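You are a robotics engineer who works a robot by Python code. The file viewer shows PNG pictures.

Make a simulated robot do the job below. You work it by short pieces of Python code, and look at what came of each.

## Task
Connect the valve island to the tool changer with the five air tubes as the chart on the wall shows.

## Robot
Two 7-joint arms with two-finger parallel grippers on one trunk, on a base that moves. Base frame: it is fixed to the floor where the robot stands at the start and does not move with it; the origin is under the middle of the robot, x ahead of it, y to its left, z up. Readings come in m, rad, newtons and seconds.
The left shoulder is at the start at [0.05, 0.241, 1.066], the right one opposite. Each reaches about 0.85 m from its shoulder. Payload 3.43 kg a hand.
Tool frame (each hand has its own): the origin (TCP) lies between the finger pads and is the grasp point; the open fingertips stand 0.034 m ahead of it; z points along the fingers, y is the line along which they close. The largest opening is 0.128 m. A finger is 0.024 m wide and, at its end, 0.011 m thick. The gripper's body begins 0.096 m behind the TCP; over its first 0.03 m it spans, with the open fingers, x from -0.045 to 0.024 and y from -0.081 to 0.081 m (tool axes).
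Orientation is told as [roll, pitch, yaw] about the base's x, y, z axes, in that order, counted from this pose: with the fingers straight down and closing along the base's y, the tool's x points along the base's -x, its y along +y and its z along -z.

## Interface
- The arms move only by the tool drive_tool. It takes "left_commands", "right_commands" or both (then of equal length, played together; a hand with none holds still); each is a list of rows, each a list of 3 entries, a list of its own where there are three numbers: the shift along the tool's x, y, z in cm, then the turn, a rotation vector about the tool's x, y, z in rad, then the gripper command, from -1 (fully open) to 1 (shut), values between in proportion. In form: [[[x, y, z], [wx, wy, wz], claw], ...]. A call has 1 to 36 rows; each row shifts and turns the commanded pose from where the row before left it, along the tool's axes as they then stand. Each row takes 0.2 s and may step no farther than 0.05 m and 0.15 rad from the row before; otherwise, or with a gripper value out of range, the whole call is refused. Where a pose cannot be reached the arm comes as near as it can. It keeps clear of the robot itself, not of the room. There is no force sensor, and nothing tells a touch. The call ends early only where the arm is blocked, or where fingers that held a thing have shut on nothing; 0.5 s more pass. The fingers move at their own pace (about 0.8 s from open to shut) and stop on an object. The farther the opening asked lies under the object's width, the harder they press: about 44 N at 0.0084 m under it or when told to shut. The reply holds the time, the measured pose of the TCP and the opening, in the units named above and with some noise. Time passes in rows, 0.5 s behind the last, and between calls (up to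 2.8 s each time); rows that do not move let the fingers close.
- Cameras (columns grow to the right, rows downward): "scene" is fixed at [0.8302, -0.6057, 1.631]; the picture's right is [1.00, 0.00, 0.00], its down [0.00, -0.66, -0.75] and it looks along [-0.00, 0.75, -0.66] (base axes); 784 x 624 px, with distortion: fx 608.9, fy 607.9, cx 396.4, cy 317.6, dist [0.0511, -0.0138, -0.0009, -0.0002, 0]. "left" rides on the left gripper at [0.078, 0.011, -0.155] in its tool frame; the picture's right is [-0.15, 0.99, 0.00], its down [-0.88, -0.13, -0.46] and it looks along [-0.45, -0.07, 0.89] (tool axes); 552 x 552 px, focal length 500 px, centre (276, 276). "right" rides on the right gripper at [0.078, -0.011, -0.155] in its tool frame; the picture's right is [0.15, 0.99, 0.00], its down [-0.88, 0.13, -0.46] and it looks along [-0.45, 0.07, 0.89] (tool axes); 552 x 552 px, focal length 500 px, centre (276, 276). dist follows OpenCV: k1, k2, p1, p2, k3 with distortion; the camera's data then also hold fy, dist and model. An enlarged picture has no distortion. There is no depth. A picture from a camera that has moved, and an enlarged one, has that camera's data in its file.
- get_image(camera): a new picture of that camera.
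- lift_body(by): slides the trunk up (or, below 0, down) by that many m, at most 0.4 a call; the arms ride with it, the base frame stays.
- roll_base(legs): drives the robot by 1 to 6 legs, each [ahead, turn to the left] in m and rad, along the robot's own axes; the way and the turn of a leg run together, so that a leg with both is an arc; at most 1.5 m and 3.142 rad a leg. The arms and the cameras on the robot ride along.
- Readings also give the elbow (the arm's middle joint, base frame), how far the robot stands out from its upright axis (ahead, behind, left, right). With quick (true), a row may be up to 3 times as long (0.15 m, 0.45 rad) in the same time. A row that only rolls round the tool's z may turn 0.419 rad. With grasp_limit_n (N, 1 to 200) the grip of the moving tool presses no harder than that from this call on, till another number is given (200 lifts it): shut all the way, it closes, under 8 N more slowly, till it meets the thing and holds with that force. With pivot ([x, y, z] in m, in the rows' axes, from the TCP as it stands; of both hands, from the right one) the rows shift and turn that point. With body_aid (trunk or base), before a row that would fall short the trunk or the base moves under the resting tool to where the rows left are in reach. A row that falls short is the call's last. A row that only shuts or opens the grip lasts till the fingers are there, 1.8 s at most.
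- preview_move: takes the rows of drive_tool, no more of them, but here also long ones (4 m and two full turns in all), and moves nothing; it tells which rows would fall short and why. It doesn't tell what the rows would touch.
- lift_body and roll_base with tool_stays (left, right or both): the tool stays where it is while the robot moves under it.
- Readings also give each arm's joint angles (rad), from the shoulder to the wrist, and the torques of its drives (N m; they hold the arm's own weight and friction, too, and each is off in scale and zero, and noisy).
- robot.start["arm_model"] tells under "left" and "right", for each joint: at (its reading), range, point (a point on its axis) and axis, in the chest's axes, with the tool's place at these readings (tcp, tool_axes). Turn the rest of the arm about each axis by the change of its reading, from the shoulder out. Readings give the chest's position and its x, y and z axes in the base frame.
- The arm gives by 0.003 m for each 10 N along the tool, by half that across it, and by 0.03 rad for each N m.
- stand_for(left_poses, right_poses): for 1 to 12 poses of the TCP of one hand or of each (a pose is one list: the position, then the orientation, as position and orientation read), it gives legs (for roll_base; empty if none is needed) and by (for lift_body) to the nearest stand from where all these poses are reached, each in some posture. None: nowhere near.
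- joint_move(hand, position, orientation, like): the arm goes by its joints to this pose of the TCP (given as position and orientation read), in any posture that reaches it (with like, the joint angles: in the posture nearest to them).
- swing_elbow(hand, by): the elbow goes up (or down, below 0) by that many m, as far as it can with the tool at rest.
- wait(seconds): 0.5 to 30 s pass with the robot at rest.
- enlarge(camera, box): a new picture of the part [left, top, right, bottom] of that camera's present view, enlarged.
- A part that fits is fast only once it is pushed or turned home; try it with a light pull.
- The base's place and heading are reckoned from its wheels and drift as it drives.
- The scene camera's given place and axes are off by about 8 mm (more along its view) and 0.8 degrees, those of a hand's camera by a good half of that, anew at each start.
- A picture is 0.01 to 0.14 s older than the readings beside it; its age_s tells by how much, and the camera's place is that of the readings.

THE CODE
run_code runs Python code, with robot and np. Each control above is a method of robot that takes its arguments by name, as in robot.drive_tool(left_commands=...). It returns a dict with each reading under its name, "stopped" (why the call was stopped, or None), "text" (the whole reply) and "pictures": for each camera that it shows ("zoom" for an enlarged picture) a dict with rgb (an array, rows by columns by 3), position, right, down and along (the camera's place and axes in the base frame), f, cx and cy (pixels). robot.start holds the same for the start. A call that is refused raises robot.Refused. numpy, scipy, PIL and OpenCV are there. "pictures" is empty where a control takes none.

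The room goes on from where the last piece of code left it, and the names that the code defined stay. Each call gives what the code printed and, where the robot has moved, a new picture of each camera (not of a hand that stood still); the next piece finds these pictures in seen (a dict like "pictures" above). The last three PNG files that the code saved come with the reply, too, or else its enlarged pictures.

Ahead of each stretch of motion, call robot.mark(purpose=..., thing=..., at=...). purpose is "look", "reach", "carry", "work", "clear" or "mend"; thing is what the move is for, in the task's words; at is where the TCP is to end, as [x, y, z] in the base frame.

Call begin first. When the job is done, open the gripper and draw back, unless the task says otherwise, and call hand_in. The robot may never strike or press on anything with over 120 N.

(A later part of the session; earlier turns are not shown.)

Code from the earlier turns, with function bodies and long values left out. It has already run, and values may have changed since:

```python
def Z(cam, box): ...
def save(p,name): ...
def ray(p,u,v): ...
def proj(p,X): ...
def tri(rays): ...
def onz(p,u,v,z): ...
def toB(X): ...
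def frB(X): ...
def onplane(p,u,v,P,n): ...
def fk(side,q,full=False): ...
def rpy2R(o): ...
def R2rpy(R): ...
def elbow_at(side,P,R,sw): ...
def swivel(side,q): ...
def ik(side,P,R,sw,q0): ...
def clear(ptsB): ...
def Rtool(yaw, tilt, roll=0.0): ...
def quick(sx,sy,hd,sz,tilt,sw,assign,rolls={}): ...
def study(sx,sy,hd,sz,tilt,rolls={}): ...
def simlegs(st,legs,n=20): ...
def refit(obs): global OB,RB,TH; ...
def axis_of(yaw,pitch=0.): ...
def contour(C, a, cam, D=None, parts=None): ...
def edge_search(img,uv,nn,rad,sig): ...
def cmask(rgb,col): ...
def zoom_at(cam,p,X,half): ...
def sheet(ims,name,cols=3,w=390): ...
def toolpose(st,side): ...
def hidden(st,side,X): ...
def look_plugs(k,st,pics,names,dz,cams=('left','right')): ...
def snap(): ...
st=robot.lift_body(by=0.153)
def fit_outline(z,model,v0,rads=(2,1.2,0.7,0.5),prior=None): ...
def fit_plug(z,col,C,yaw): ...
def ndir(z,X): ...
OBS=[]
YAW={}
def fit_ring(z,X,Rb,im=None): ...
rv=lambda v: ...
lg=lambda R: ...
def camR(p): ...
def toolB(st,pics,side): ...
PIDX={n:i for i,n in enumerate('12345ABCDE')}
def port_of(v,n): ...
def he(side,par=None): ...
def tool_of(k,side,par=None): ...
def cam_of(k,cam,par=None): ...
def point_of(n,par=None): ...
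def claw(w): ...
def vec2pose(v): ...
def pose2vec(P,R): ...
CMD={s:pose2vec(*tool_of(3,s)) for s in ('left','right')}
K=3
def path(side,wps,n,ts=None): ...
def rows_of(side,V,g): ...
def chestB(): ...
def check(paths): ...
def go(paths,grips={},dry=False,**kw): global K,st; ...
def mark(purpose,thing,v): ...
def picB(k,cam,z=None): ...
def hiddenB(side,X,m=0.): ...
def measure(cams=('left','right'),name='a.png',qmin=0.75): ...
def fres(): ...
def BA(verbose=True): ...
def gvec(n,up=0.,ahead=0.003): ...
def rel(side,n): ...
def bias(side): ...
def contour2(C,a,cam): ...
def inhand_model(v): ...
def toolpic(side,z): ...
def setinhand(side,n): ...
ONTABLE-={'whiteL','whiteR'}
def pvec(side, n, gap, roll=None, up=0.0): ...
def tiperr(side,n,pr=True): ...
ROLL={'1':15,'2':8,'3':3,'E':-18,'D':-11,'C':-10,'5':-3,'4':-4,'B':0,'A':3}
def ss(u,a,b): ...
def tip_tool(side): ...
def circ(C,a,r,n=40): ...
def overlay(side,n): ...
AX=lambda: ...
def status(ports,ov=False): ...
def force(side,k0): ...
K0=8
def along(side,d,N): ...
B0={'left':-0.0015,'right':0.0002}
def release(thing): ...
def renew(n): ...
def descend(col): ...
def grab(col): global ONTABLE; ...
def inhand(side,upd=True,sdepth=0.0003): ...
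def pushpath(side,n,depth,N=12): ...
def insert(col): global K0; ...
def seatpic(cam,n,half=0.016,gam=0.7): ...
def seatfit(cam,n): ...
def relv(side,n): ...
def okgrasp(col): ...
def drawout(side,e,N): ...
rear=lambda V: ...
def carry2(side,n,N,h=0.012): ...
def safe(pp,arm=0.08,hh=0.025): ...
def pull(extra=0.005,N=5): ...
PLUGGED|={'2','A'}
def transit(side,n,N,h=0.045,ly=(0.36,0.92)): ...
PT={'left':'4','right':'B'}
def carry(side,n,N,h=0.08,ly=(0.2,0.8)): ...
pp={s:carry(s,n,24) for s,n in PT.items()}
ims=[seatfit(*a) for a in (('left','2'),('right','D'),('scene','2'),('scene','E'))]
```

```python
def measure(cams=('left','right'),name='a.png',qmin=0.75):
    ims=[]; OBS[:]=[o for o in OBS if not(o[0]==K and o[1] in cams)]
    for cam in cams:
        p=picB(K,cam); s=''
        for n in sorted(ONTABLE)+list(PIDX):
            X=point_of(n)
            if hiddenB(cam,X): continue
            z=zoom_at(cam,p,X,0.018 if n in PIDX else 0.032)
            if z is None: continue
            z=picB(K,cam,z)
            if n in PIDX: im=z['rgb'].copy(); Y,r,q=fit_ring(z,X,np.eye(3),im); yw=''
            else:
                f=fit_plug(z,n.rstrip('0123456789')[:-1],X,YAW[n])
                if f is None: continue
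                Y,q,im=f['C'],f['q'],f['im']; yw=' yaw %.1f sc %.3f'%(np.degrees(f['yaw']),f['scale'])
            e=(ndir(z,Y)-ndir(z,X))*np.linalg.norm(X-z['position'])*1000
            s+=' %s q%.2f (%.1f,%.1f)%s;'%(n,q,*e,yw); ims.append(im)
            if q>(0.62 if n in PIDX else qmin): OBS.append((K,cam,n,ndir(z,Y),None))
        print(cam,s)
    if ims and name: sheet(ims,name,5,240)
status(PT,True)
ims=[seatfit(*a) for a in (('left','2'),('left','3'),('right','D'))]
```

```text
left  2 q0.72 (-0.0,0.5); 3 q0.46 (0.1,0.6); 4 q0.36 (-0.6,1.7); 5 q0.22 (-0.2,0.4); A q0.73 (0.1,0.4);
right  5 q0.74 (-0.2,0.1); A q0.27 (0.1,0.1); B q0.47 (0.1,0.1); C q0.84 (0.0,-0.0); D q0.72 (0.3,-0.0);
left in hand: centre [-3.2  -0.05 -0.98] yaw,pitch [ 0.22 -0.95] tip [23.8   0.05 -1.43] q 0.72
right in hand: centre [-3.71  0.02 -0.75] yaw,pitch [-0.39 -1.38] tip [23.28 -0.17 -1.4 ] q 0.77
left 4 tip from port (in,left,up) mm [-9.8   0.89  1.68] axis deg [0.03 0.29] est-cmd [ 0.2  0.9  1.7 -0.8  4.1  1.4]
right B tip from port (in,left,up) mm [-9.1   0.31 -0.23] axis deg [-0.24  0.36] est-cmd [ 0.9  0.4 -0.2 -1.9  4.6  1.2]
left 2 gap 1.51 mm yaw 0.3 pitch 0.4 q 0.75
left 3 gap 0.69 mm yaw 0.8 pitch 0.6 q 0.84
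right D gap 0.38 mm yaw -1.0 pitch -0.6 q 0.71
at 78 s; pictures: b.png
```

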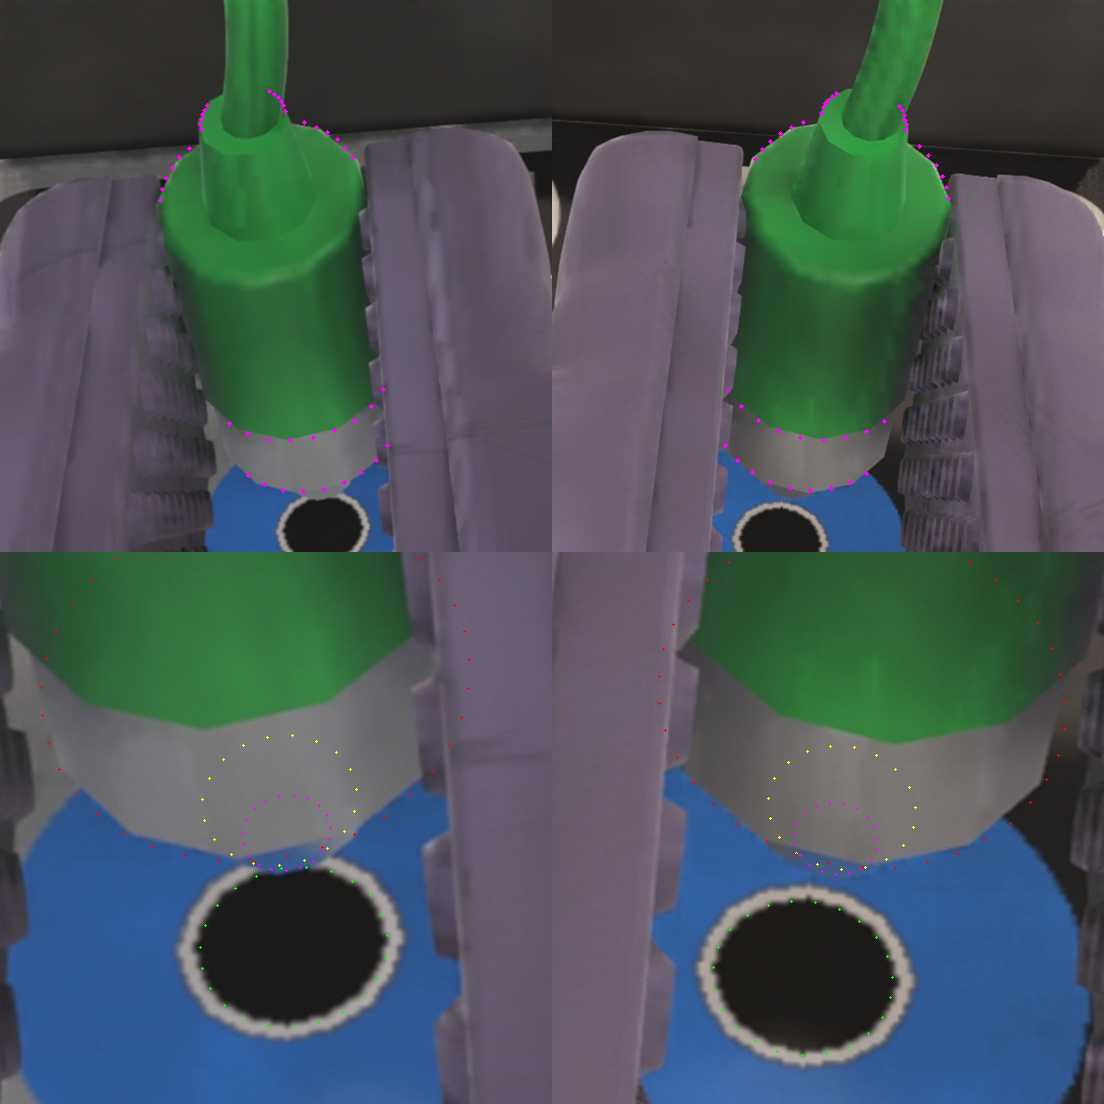

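```python
def seat_o(s,n):
    d=tiperr(s,n,False); P,R=tool_of(K,s); a=R@tip_tool(s)[1]; return round(1000*(0.54*d[0]+0.84*(d[2]-0.009*a[2])),2)
PULL=0.003
def pull(extra=PULL,N=5):
    go({s:along(s,(bias(s)[0]-B0[s])-extra,N) for s in PT}); status(PT); print([force(s,K0) for s in PT],'seat',[seat_o(s,n) for s,n in PT.items()])
def insert(col):
    global K0
    K0=K
    for s in PT: B0[s]=bias(s)[0]
    pp={s:pushpath(s,n,0.024) for s,n in PT.items()}
    mark('work','push the %s air tube into ports %s and %s'%(col,*PT.values()),pp['left'][-1])
    go(pp); status(PT); print([force(s,K0) for s in PT],'seat',[seat_o(s,n) for s,n in PT.items()])
    if all(tiperr(s,n,False)[0]>0.008 and seat_o(s,n)>4.75 for s,n in PT.items()) and st['stopped'] is None:
        mark('work','light pull on the %s air tube at ports %s and %s'%(col,*PT.values()),along('left',-0.017,1)[-1]); pull()
insert('green')
sheet([seatpic(s,n) for s,n in PT.items()],'a.png',2,552)
```

```text
stop 33 t 81.1 stopped None ["left joints allow a turn about the tool's z of: [0.349, -5.411]", "right joints allow a turn about the tool's z of: [5.411, -1.047]"] chest z 1.219
   left meas-cmd mm/mrad [-14.3   1.4   1.7   3.7 -27.1   7.9] w 0.0135 sw 108 tq [15.37, -2.31, 6.8, -7.55, -2.19, -4.36, -0.08]
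   right meas-cmd mm/mrad [-14.4   0.6   1.4  -2.7 -24.3  -7.6] w 0.0135 sw 109 tq [24.4, 1.3, 7.27, -8.07, -4.22, -3.37, -0.13]
left  2 q0.72 (0.4,-0.1); 3 q0.72 (0.3,-0.1); 4 q0.29 (-0.1,2.1); 5 q0.55 (0.4,-0.1);
right  5 q0.53 (0.3,0.4); A q0.58 (0.2,0.4); B q0.33 (0.7,3.3); C q0.98 (-0.1,0.5); D q0.72 (-0.1,0.5);
left in hand: centre [-3.25 -0.06 -1.05] yaw,pitch [ 0.16 -1.35] tip [23.74  0.02 -1.68] q 0.78
right in hand: centre [-3.76 -0.01 -0.81] yaw,pitch [-0.37 -1.61] tip [23.23 -0.19 -1.57] q 0.78
left 4 tip from port (in,left,up) mm [ 9.46 -0.01 -0.45] axis deg [ 0.1  -1.89] est-cmd [-14.2   1.1   1.7   3.7 -27.1   7.9]
right B tip from port (in,left,up) mm [8.24 0.35 0.44] axis deg [-0.16 -1.52] est-cmd [-14.7   0.7   1.1  -2.7 -24.3  -7.5]
[array([-21.7,   1.8,   2.4]), array([-23.5,  -4.3,   0.9])] seat [np.float64(4.98), np.float64(5.02)]
stop 34 t 82.3 stopped None ["left joints allow a turn about the tool's z of: [0.524, -5.411]", "right joints allow a turn about the tool's z of: [5.411, -1.222]"] chest z 1.2189
   left meas-cmd mm/mrad [3.6 1.2 0.4 1.5 6.7 3.6] w 0.0135 sw 110 tq [10.35, -2.27, 4.77, -0.08, 0.37, -0.22, -0.03]
   right meas-cmd mm/mrad [ 4.6  0.3  0.5 -2.   7.7  2.2] w 0.0135 sw 110 tq [16.55, -1.05, 4.8, 0.59, -0.04, -0.17, -0.1]
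left  2 q0.73 (0.1,-0.3); 3 q0.72 (0.2,-0.4); 4 q0.29 (-0.1,1.8); 5 q0.54 (0.5,-0.5);
right  5 q0.53 (-0.2,0.5); A q0.58 (-0.1,0.4); B q0.32 (0.6,3.3); C q0.98 (-0.2,0.4); D q0.72 (0.0,0.4);
left in hand: centre [-3.22 -0.07 -1.01] yaw,pitch [ 0.14 -1.19] tip [23.77 -0.01 -1.57] q 0.76
right in hand: centre [-3.74  0.01 -0.79] yaw,pitch [-0.29 -1.51] tip [23.25 -0.12 -1.5 ] q 0.79
left 4 tip from port (in,left,up) mm [ 9.88  0.08 -0.46] axis deg [0.14 0.2 ] est-cmd [3.6 1.  0.7 1.6 6.7 3.6]
right B tip from port (in,left,up) mm [8.48 0.23 0.54] axis deg [-0.23  0.41] est-cmd [ 4.1  0.4  0.3 -2.1  7.7  2.1]
[array([ 3.4,  1.7, -0.7]), array([ 3.1, -0.2, -0.3])] seat [np.float64(4.92), np.float64(4.98)]
at 82 s; pictures: scene, right, left, b.png, a.png
```

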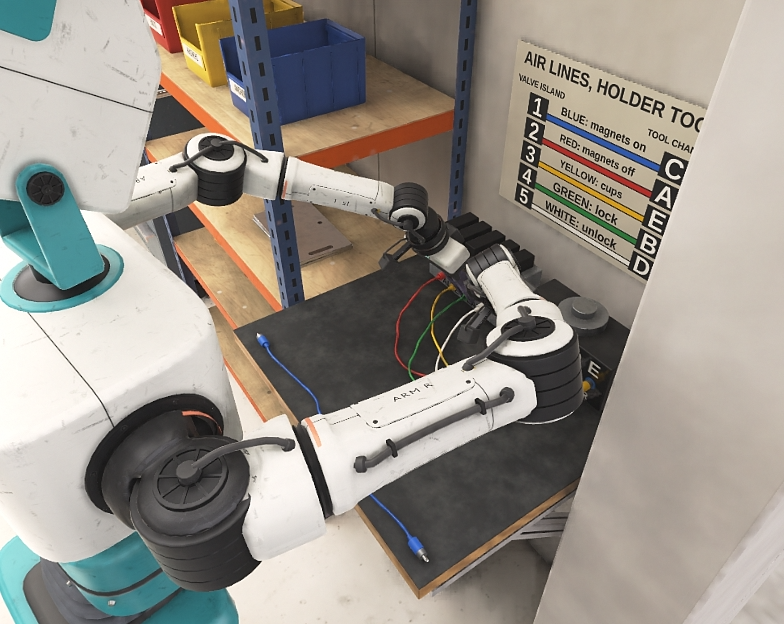

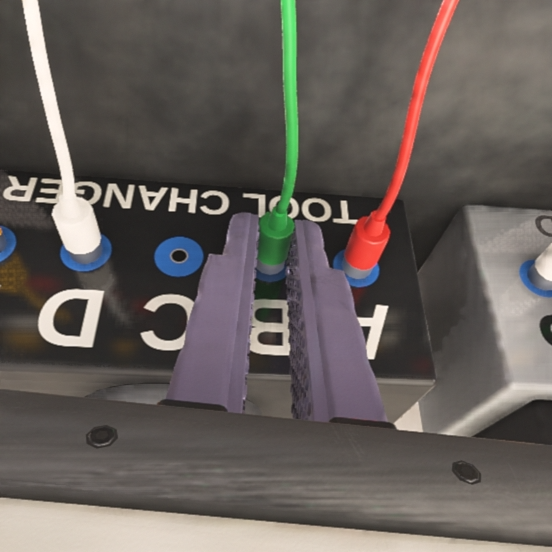

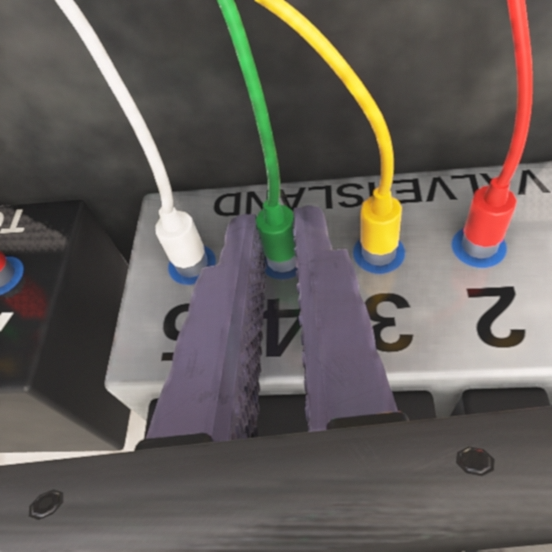

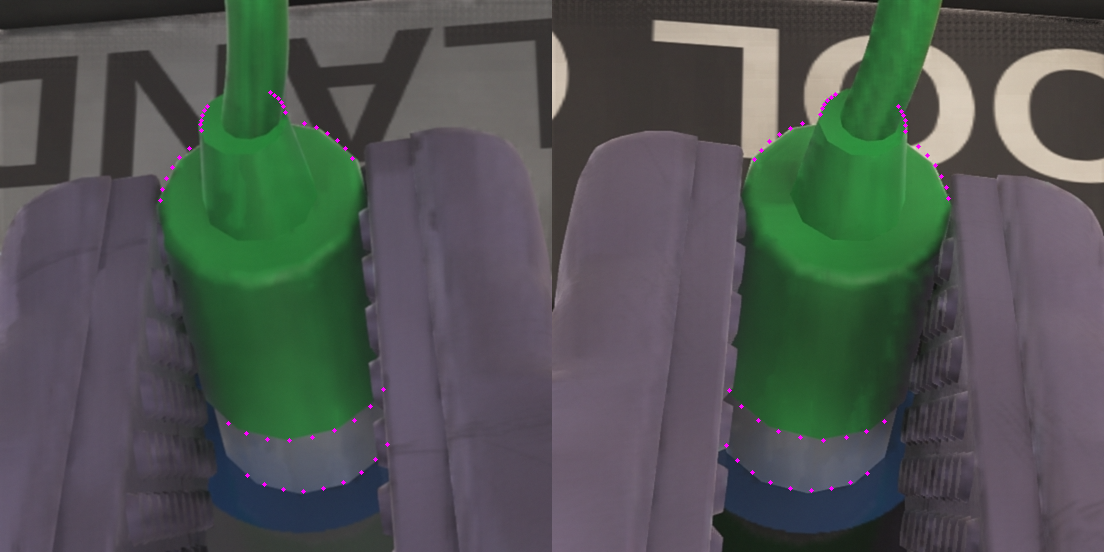

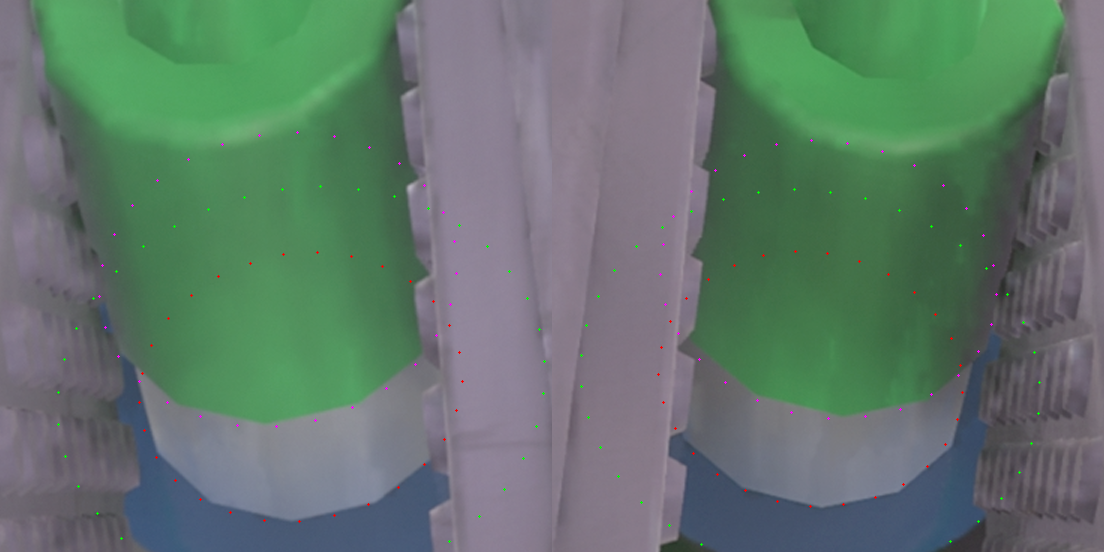

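```python
PLUGGED|={'4','B'}
def release(thing,ease=0.004):
    V={s:np.vstack([along(s,ease,2),along(s,ease,1)]) for s in CMD}
    mark('clear',thing,V['left'][-1]); go(V,{s:[1,1,claw(0.026)] for s in CMD})
    assert min(st['left_width'],st['right_width'])>0.021
release('green air tube')
measure(name=None); BA(False)
sheet([seatfit(*a) for a in list(PT.items())+[('left','2'),('right','D')]],'b.png',4,300)
pp={'left':transit('left','blueL',22),'right':transit('right','blueR',22)}
print(safe(pp))
```

```text
stop 35 t 83.4 stopped None ["left joints allow a turn about the tool's z of: [0.524, -5.411]", "right joints allow a turn about the tool's z of: [5.411, -1.047]"] chest z 1.2189
   left meas-cmd mm/mrad [ 0.4 -0.8  1.5  2.4  4.3  2.4] w 0.0265 sw 109 tq [10.62, -1.1, 4.56, -1.78, -0.18, -0.41, 0.03]
   right meas-cmd mm/mrad [ 1.5  1.   0.6  3.6 -1.6  0.3] w 0.0267 sw 110 tq [17.58, -0.66, 4.91, -0.64, -0.57, -0.21, -0.1]
left  2 q0.73 (0.1,-0.2); 3 q0.48 (-0.0,-0.1); 4 q0.73 (0.1,-0.1); 5 q0.21 (-0.1,-0.2);
right  5 q0.54 (0.6,-0.1); A q0.29 (0.5,-0.1); B q0.73 (0.4,-0.0); C q0.76 (0.4,-0.0); D q0.72 (0.6,-0.0);
left 4 gap 0.35 mm yaw 0.7 pitch -1.7 q 0.69
right B gap 0.29 mm yaw -0.7 pitch -1.4 q 0.74
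left 2 gap 1.63 mm yaw 0.8 pitch -0.2 q 0.76
right D gap 0.42 mm yaw -1.0 pitch -1.2 q 0.70
left arm axis clearance 0.099 (row 4) hand 0.098 reach 0.572
right arm axis clearance 0.107 (row 1) hand 0.083 reach 0.520
hand-hand 0.029
max step [(np.float64(3.09), np.float64(0.12)), (np.float64(3.43), np.float64(0.128))]
every row is in reach

True
at 83 s; pictures: scene, right, left, b.png
```

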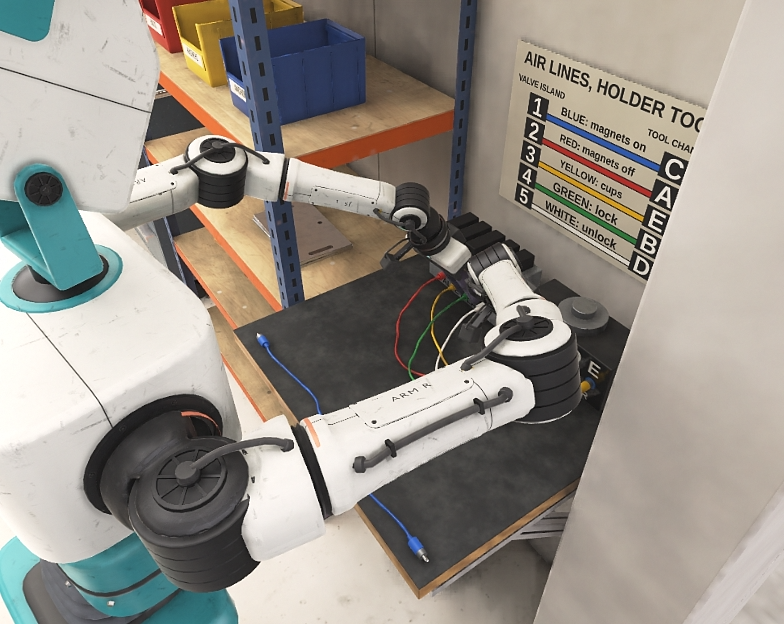

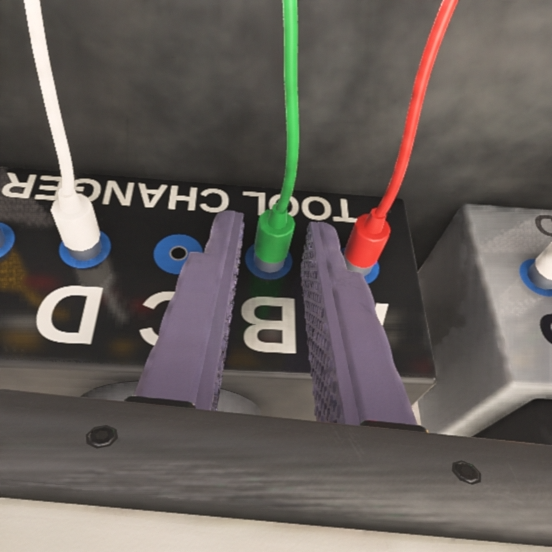

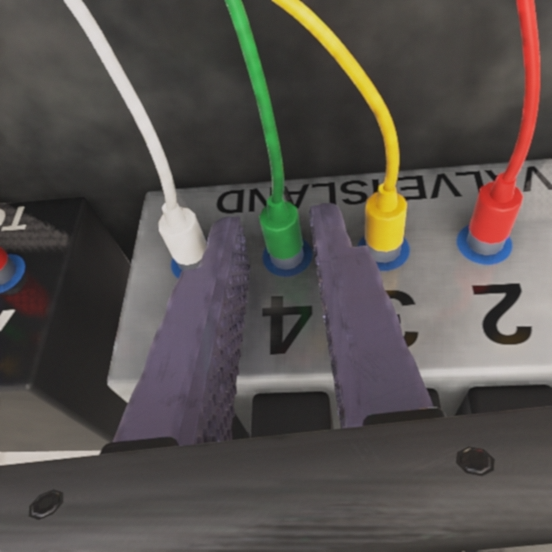

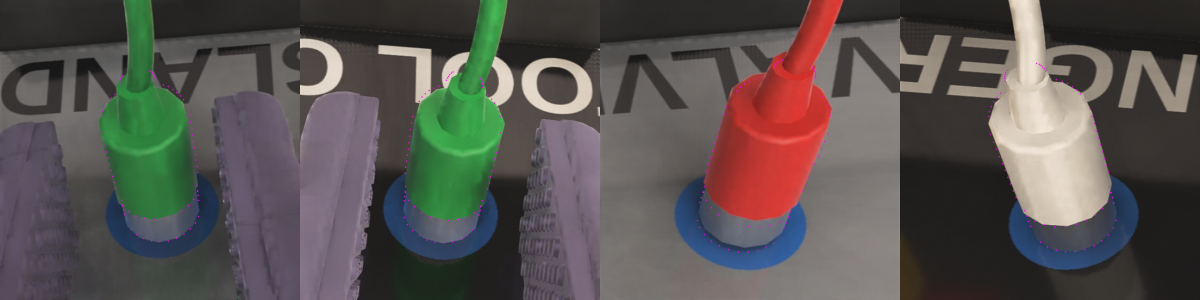

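```python
mark('reach','blue air tube, both ends',gvec('blueL'))
go(pp)
measure(); BA(2)
rel('left','blueL');rel('right','blueR')
for n in '2345AB': seatfit('scene',n)
save(Z('scene',[420,250,560,360]),'b.png')
```

```text
stop 36 t 88.1 stopped None ["left joints allow a turn about the tool's z of: [2.793, -3.142]", "right joints allow a turn about the tool's z of: [2.793, -3.142]"] chest z 1.2201
   left meas-cmd mm/mrad [-0.2  0.2  1.8 -2.9  3.4 -1.1] w 0.0265 sw 120 tq [6.66, -1.74, 4.42, -0.13, -0.07, 0.4, -0.02]
   right meas-cmd mm/mrad [ 1.7 -0.2  0.7  4.1 -3.   1.7] w 0.0267 sw 104 tq [11.02, -0.76, 4.17, 1.77, -0.04, 0.51, -0.12]
left  blueL q0.96 (-0.0,0.3) yaw 89.2 sc 0.984;
right  blueR q0.95 (0.4,0.2) yaw -91.0 sc 0.989;
heleft [ 0.34 -0.12  2.86 -1.25 -4.46  0.64] +- [0.29 0.2  0.39 1.   0.91 0.41]
heright [ 6.28  1.43 -8.03  3.56 -6.71 11.78] +- [0.35 0.21 0.4  1.28 0.93 0.4 ]
ports [ 417.16 -103.1   894.25   -8.61   40.07   50.09] +- [0.22 0.16 0.42 0.48 0.03 0.08]
zp [856.59] +- [0.45]
fing [11.88  0.76 33.87] +- [0.27 0.09 0.35]
(36, 'left') rms 0.06 1 [-0.  -0.2 -0.2 -0.   0.   0. ]
(36, 'right') rms 0.08 1 [-0.3  0.1 -0.1  0.   0.  -0. ]
left blueL plug from grasp point (ahead,left,up) mm [ -3.03  -0.22 -28.29] hand yaw 89.23 est-cmd [-0.2  0.   1.6 -2.9  3.4 -1.1]
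right blueR plug from grasp point (ahead,left,up) mm [ -3.15  -1.28 -27.34] hand yaw -90.66 est-cmd [ 1.4 -0.1  0.6  4.1 -3.   1.6]
scene 2 gap 1.86 mm yaw 2.5 pitch -0.8 q 0.91
scene 3 gap 0.95 mm yaw 3.2 pitch -0.8 q 0.84
scene 4 gap 0.67 mm yaw 3.0 pitch -2.7 q 0.89
scene 5 gap 0.73 mm yaw 2.5 pitch -1.4 q 0.88
scene A gap 1.24 mm yaw 2.2 pitch -1.8 q 0.84
scene B gap 0.67 mm yaw 1.0 pitch -2.3 q 0.82
at 88 s; pictures: scene, right, left, a.png, b.png
```

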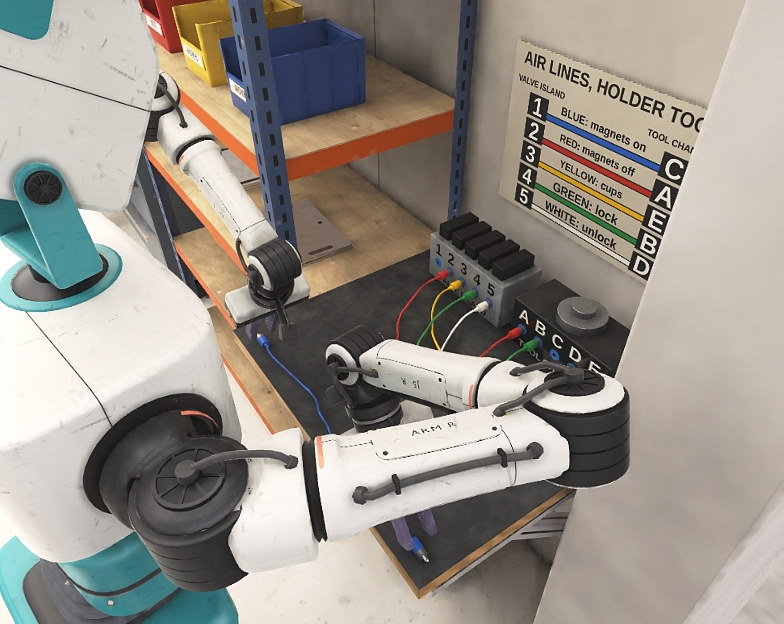

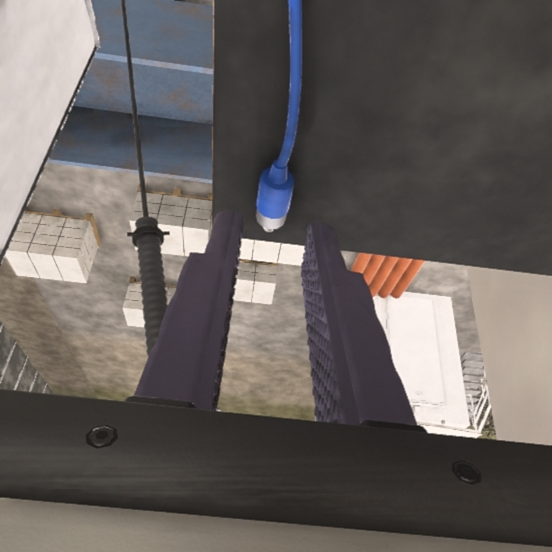

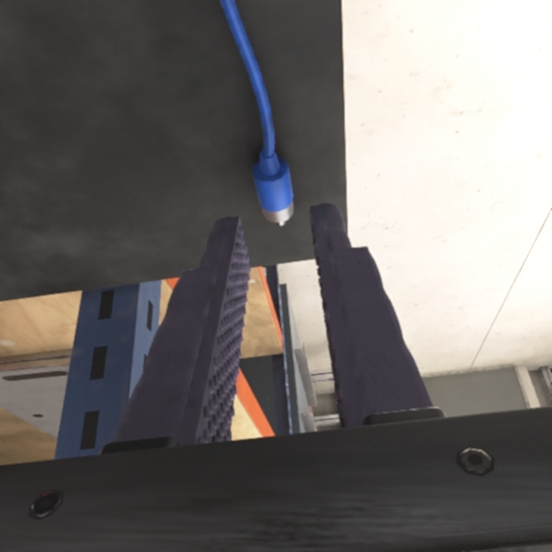

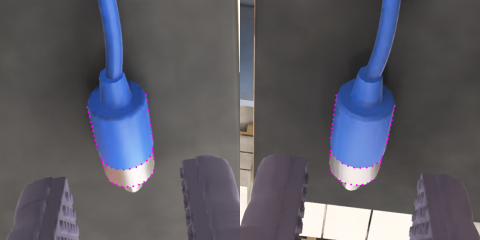

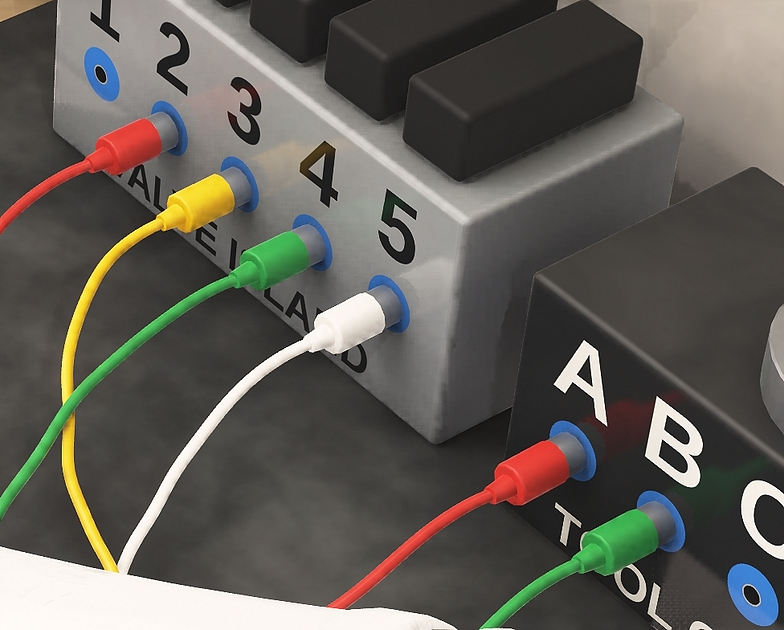

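```python
descend('blue')
assert okgrasp('blue')
grab('blue')
PT={'left':'1','right':'C'}; ROLL.update({'1':18,'C':-6})
def carry(side,n,N,h=0.10):
    a=CMD[side].copy(); e=pvec(side,n,0.010); u=np.arange(1,N+1)/N; V=np.tile(a,(N,1)); d=e-a
    V[:,0]+=d[0]*ss(u,0.06,0.95)
    V[:,1]+=d[1]*(0.08*ss(u,0.04,0.25)+0.92*(ss(u,0.35,0.9) if side=='right' else ss(u,0.2,0.7)))
    V[:,2]+=h*ss(u,0,0.3)+(d[2]-h)*ss(u,0.68,1)
    V[:,3]+=d[3]*ss(u,0.12,0.9); V[:,4]+=d[4]*ss(u,0.3,0.9); V[:,5]+=d[5]*ss(u,0.3,0.75)
    return V
pp={s:carry(s,n,24) for s,n in PT.items()}
print(np.linalg.norm(rear(pp['left'])-rear(pp['right']),axis=1))
print(safe(pp)); check({s:[pvec(s,n,-0.02)] for s,n in PT.items()})
```

```text
stop 37 t 89.4 stopped None ["left joints allow a turn about the tool's z of: [2.793, -3.142]", "right joints allow a turn about the tool's z of: [2.793, -3.142]"] chest z 1.2198
   left meas-cmd mm/mrad [-0.1  0.4  0.6  4.8  3.2  0.1] w 0.0266 sw 119 tq [6.4, -1.56, 4.35, 0.1, 0.02, 0.41, 0.03]
   right meas-cmd mm/mrad [ 1.3  0.9  0.9  1.7 -1.1  1.7] w 0.0267 sw 104 tq [11.01, 0.3, 3.72, 2.4, -0.07, 0.47, -0.07]
left  blueL q0.93 (-0.3,-0.3) yaw 89.2 sc 0.990;
right  blueR q0.92 (-0.3,0.1) yaw -90.9 sc 0.989;
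heleft [ 0.34 -0.12  2.87 -1.27 -4.46  0.64] +- [0.29 0.2  0.39 1.   0.91 0.41]
heright [ 6.29  1.45 -8.02  3.55 -6.78 11.78] +- [0.35 0.21 0.4  1.28 0.92 0.39]
ports [ 417.17 -103.1   894.23   -8.63   40.07   50.09] +- [0.22 0.16 0.42 0.48 0.03 0.08]
zp [856.57] +- [0.44]
fing [11.89  0.76 33.87] +- [0.26 0.09 0.35]
(37, 'left') rms 0.09 1 [-0.2  0.2  0.2  0.   0.   0. ]
(37, 'right') rms 0.07 1 [ 0.2  0.1 -0.1  0.  -0.   0. ]
left blueL plug from grasp point (ahead,left,up) mm [-3.55 -0.12 -0.39] hand yaw 89.84 est-cmd [-0.3  0.6  0.8  4.8  3.2  0.1]
right blueR plug from grasp point (ahead,left,up) mm [-1.8  -0.22 -1.11] hand yaw -91.04 est-cmd [ 1.6  1.   0.8  1.8 -1.1  1.7]
left in hand: centre [-3.26 -0.08 -0.  ] yaw,pitch [-0.7  -1.44] tip [23.73 -0.41 -0.68] q 0.84
right in hand: centre [-1.54 -0.23 -0.76] yaw,pitch [ 0.15 -0.88] tip [25.46 -0.16 -1.18] q 0.85
stop 38 t 90.1 stopped None ["left joints allow a turn about the tool's z of: [2.793, -3.142]", "right joints allow a turn about the tool's z of: [2.793, -3.142]"] chest z 1.2198
   left meas-cmd mm/mrad [-0.2  0.3  0.6  4.8  3.3  0.2] w 0.0130 sw 119 tq [6.98, -1.48, 4.41, 0.01, -0.01, 0.44, -0.05]
   right meas-cmd mm/mrad [ 1.3  0.9  0.7  1.7 -1.2  1.7] w 0.0131 sw 104 tq [11.52, -0.49, 3.97, 1.82, 0.04, 0.59, -0.11]
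left in hand: centre [-3.16 -0.01  0.13] yaw,pitch [-0.03 -1.43] tip [23.83 -0.02 -0.55] q 0.73
right in hand: centre [-1.38  0.   -0.56] yaw,pitch [ 0.   -0.88] tip [25.62  0.   -0.97] q 0.75
[0.4528 0.4514 0.4481 0.4443 0.4411 0.4391 0.4378 0.4362 0.4338 0.4281 0.4198 0.4097 0.3983 0.3865 0.3749 0.3641 0.3546 0.3464 0.3394 0.3342 0.3311 0.3306
 0.3306 0.3306]
left arm axis clearance 0.083 (row 19) hand 0.076 reach 0.551
right arm axis clearance 0.113 (row 21) hand 0.081 reach 0.505
hand-hand 0.068
max step [(np.float64(2.41), np.float64(0.133)), (np.float64(2.64), np.float64(0.127))]
every row is in reach

True
left arm axis clearance 0.105 (row 0) hand 0.081 reach 0.581
right arm axis clearance 0.107 (row 0) hand 0.116 reach 0.533
hand-hand 0.115
at 90 s; pictures: scene, right, left, a.png
```

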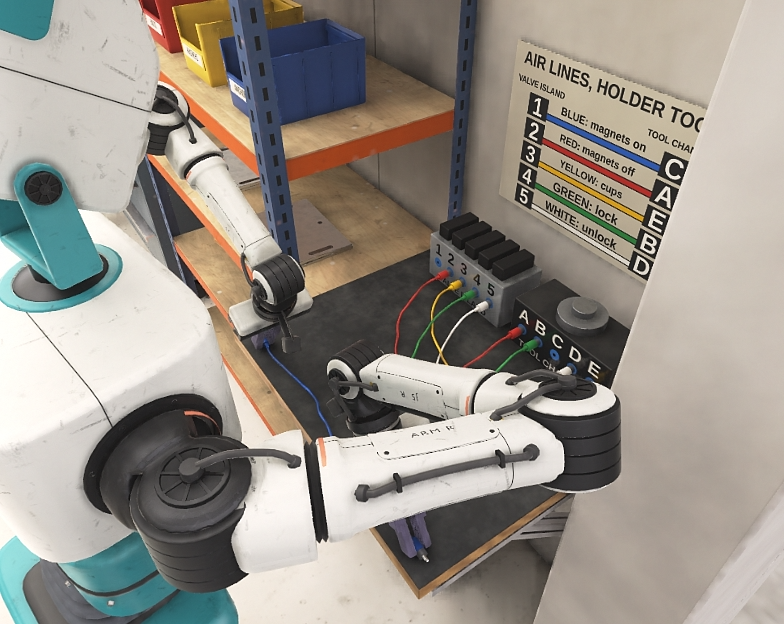

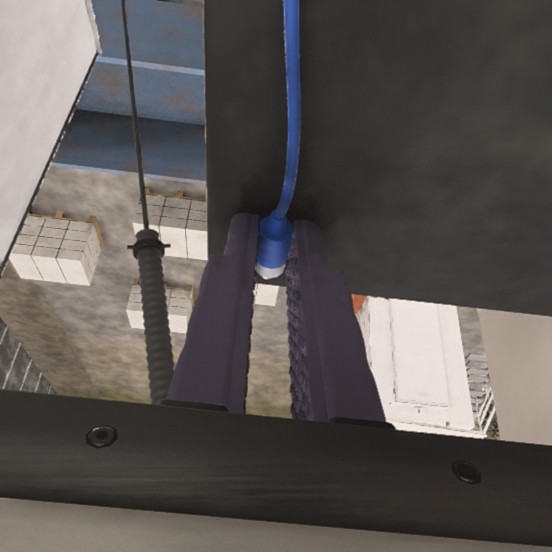

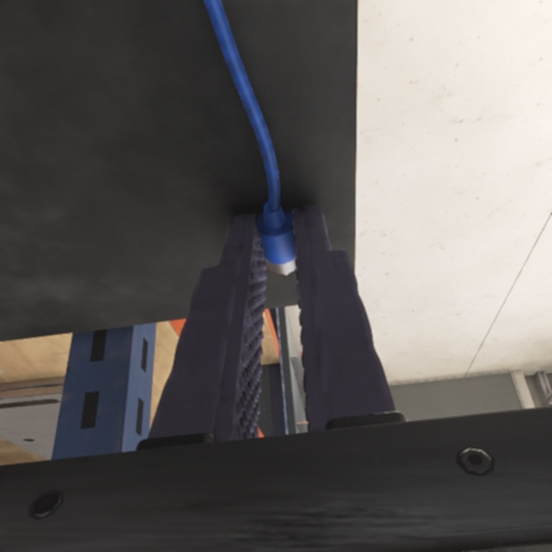

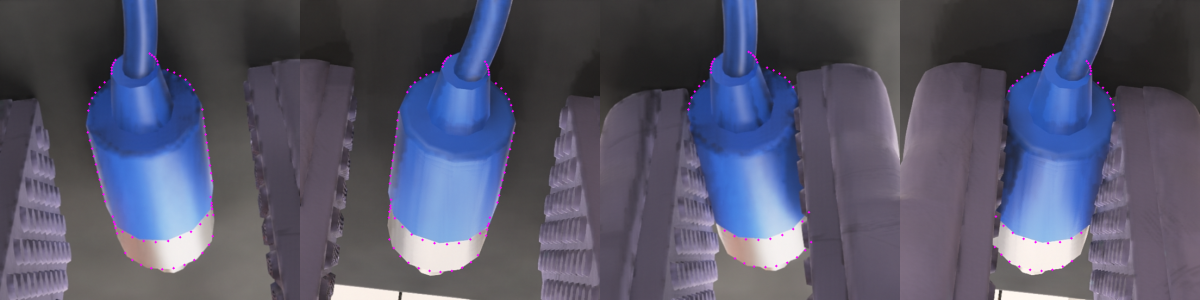

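```python
pp={s:carry(s,n,25,h=0.115) for s,n in PT.items()}
assert safe(pp)
mark('carry','blue air tube to valve island port 1 and tool changer port C',pp['left'][-1])
go(pp); status(PT,True)
```

```text
left arm axis clearance 0.083 (row 20) hand 0.076 reach 0.551
right arm axis clearance 0.112 (row 22) hand 0.080 reach 0.505
hand-hand 0.068
max step [(np.float64(2.44), np.float64(0.128)), (np.float64(2.53), np.float64(0.122))]
every row is in reach

stop 39 t 95.4 stopped None ["left joints allow a turn about the tool's z of: [0.698, -5.76]", "right joints allow a turn about the tool's z of: [5.411, -1.222]"] chest z 1.2191
   left meas-cmd mm/mrad [ 0.8  0.2  1.8  0.4 -0.3  3.1] w 0.0130 sw 120 tq [10.6, -0.87, 4.22, -2.71, -0.6, -0.05, 0.02]
   right meas-cmd mm/mrad [ 1.7  1.1  0.7  3.4 -0.4  0.3] w 0.0131 sw 112 tq [17.01, -0.28, 4.97, -0.75, -0.64, -0.07, -0.1]
left  1 q0.44 (0.5,0.1); 2 q0.08 (0.6,-0.2); 3 q0.72 (0.7,-0.3); 4 q0.72 (1.0,-0.4);
right  A q0.72 (0.4,0.1); B q0.21 (0.3,0.2); C q0.48 (0.5,0.3); D q0.65 (0.4,0.2); E q0.72 (0.4,0.3);
left in hand: centre [-3.19 -0.09  0.1 ] yaw,pitch [-0.06 -1.55] tip [23.8  -0.12 -0.63] q 0.73
right in hand: centre [-1.43  0.04 -0.63] yaw,pitch [-0.25 -0.81] tip [25.56 -0.08 -1.01] q 0.82
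left 1 tip from port (in,left,up) mm [-9.75 -0.38  1.93] axis deg [ 0.04 -0.14] est-cmd [ 0.3 -0.4  2.1  0.2 -0.3  2.9]
right C tip from port (in,left,up) mm [-8.45  0.76  0.51] axis deg [0.12 0.05] est-cmd [ 1.6  0.7  0.6  3.1 -0.4  0.8]
at 95 s; pictures: scene, right, left, b.png
```

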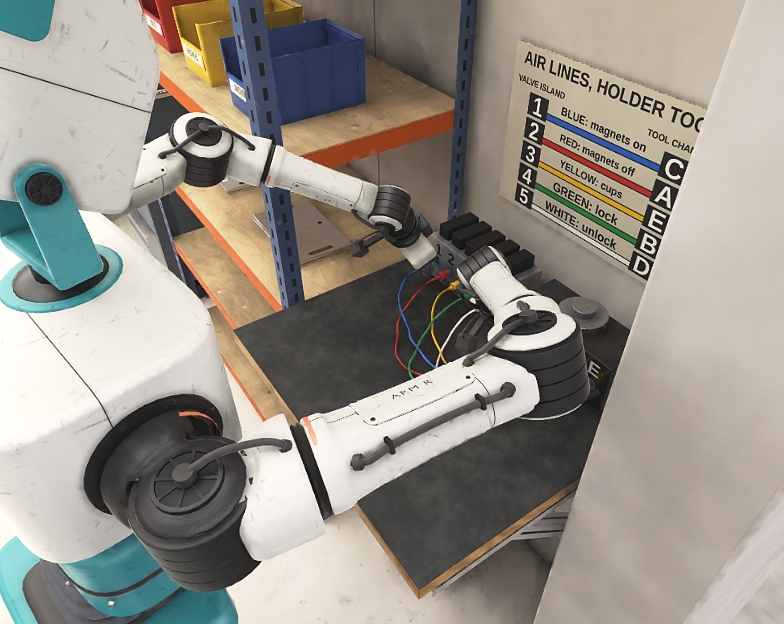

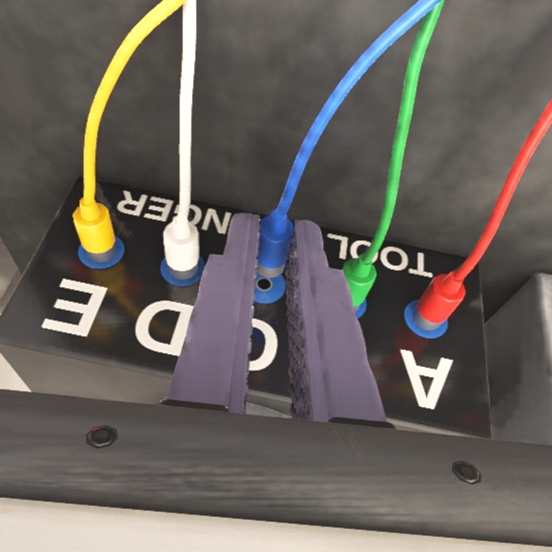

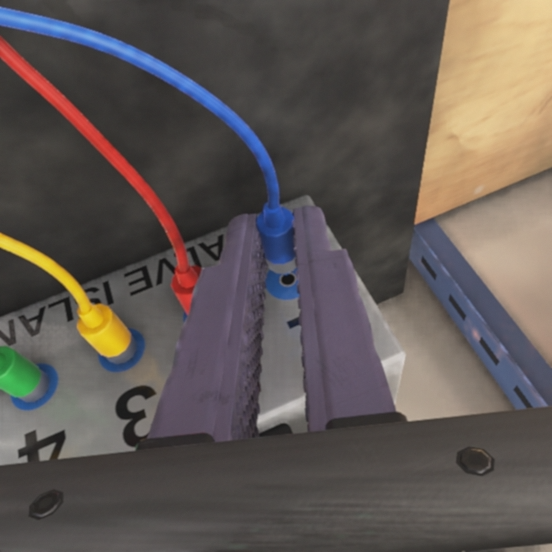

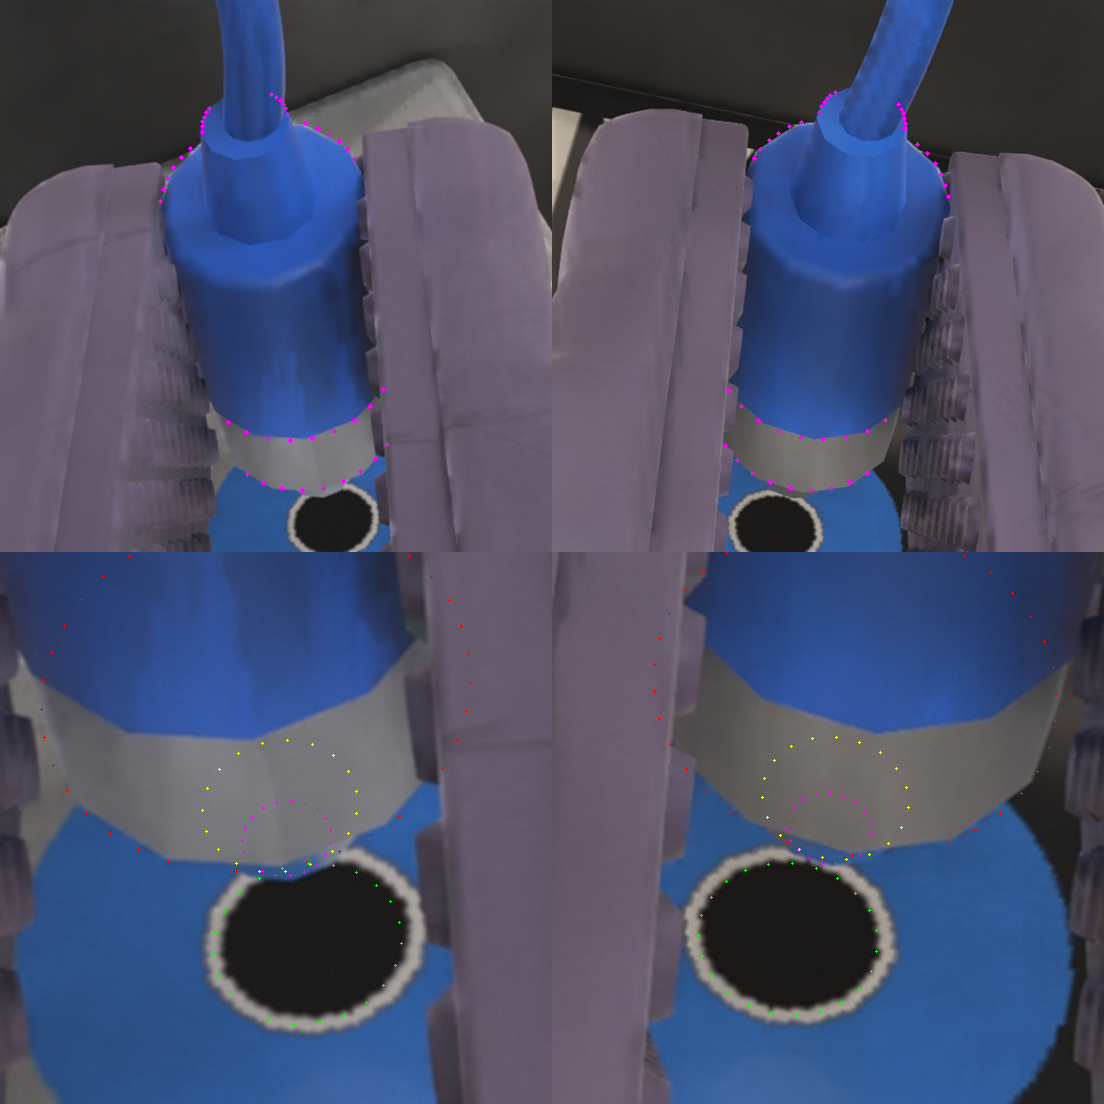

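```python
AIM={'left':np.array([0,0.0001,0.0001]),'right':np.array([0,0.0002,0.0])}
insert('blue')
sheet([seatpic(s,n) for s,n in PT.items()],'a.png',2,552)
```

```text
stop 40 t 98.0 stopped None ["left joints allow a turn about the tool's z of: [0.524, -5.585]", "right joints allow a turn about the tool's z of: [5.411, -1.047]"] chest z 1.2192
   left meas-cmd mm/mrad [-14.8  -0.5   1.8   3.8 -30.8   1.8] w 0.0130 sw 117 tq [15.42, -1.98, 4.99, -8.7, -3.86, -3.85, 0.03]
   right meas-cmd mm/mrad [-12.6   1.7   0.4   2.8 -27.5  -3.4] w 0.0131 sw 112 tq [23.47, 1.23, 6.18, -7.56, -4.34, -2.76, -0.19]
left  1 q0.25 (-0.4,1.4); 2 q0.27 (-0.5,-0.5); 3 q0.72 (-0.3,-0.5); 4 q0.52 (0.0,-0.6);
right  A q0.72 (1.0,-0.3); B q0.40 (0.9,-0.2); C q0.26 (0.7,1.9); D q0.72 (1.1,-0.1); E q0.72 (1.0,-0.1);
left in hand: centre [-3.29 -0.08 -0.03] yaw,pitch [-0.25 -0.4 ] tip [23.71 -0.19 -0.22] q 0.77
right in hand: centre [-1.47  0.01 -0.67] yaw,pitch [-0.16 -0.79] tip [25.53 -0.07 -1.04] q 0.85
left 1 tip from port (in,left,up) mm [ 9.12  0.07 -0.15] axis deg [ 0.39 -0.72] est-cmd [-14.5  -0.4   2.2   3.9 -30.7   1.7]
right C tip from port (in,left,up) mm [ 9.88  0.04 -0.6 ] axis deg [-0.06 -1.47] est-cmd [-12.5   0.8   0.7   2.5 -27.4  -3. ]
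[array([-25.1,  -3. ,   3. ]), array([-21.8,  -2.2,   1.3])] seat [np.float64(4.89), np.float64(5.03)]
stop 41 t 99.5 stopped None ["left joints allow a turn about the tool's z of: [0.524, -5.585]", "right joints allow a turn about the tool's z of: [5.411, -1.047]"] chest z 1.2197
   left meas-cmd mm/mrad [ 3.2 -0.8  1.2 -1.5  6.9 -0.4] w 0.0130 sw 119 tq [9.55, -0.16, 2.83, -2.46, -0.18, 0.44, 0.02]
   right meas-cmd mm/mrad [ 4.4  0.8 -0.2  2.   5.4  3.4] w 0.0131 sw 112 tq [16.48, -0.4, 4.27, 0.97, 0.29, 0.6, -0.09]
left  1 q0.26 (-0.5,2.0); 2 q0.25 (-0.8,-0.2); 3 q0.72 (-0.6,-0.3); 4 q0.55 (-0.3,-0.4);
right  A q0.72 (0.3,-0.4); B q0.42 (0.2,-0.3); C q0.29 (0.1,1.7); D q0.70 (0.4,-0.3); E q0.73 (0.3,-0.4);
left in hand: centre [-3.27 -0.07 -0.01] yaw,pitch [-0.21 -0.61] tip [23.73 -0.17 -0.3 ] q 0.79
right in hand: centre [-1.46  0.04 -0.66] yaw,pitch [-0.14 -0.59] tip [25.54 -0.03 -0.94] q 0.82
left 1 tip from port (in,left,up) mm [ 9.33 -0.12 -0.01] axis deg [-0.5   1.14] est-cmd [ 3.4 -0.4  1.5 -1.4  6.9 -0.4]
right C tip from port (in,left,up) mm [ 9.95  0.04 -0.3 ] axis deg [0.14 0.6 ] est-cmd [4.6 0.5 0.1 2.1 5.4 3.4]
[array([ 1.5, -0.9,  1.8]), array([ 6.1,  1. , -1.4])] seat [np.float64(4.88), np.float64(5.05)]
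at 99 s; pictures: scene, right, left, b.png, a.png
```

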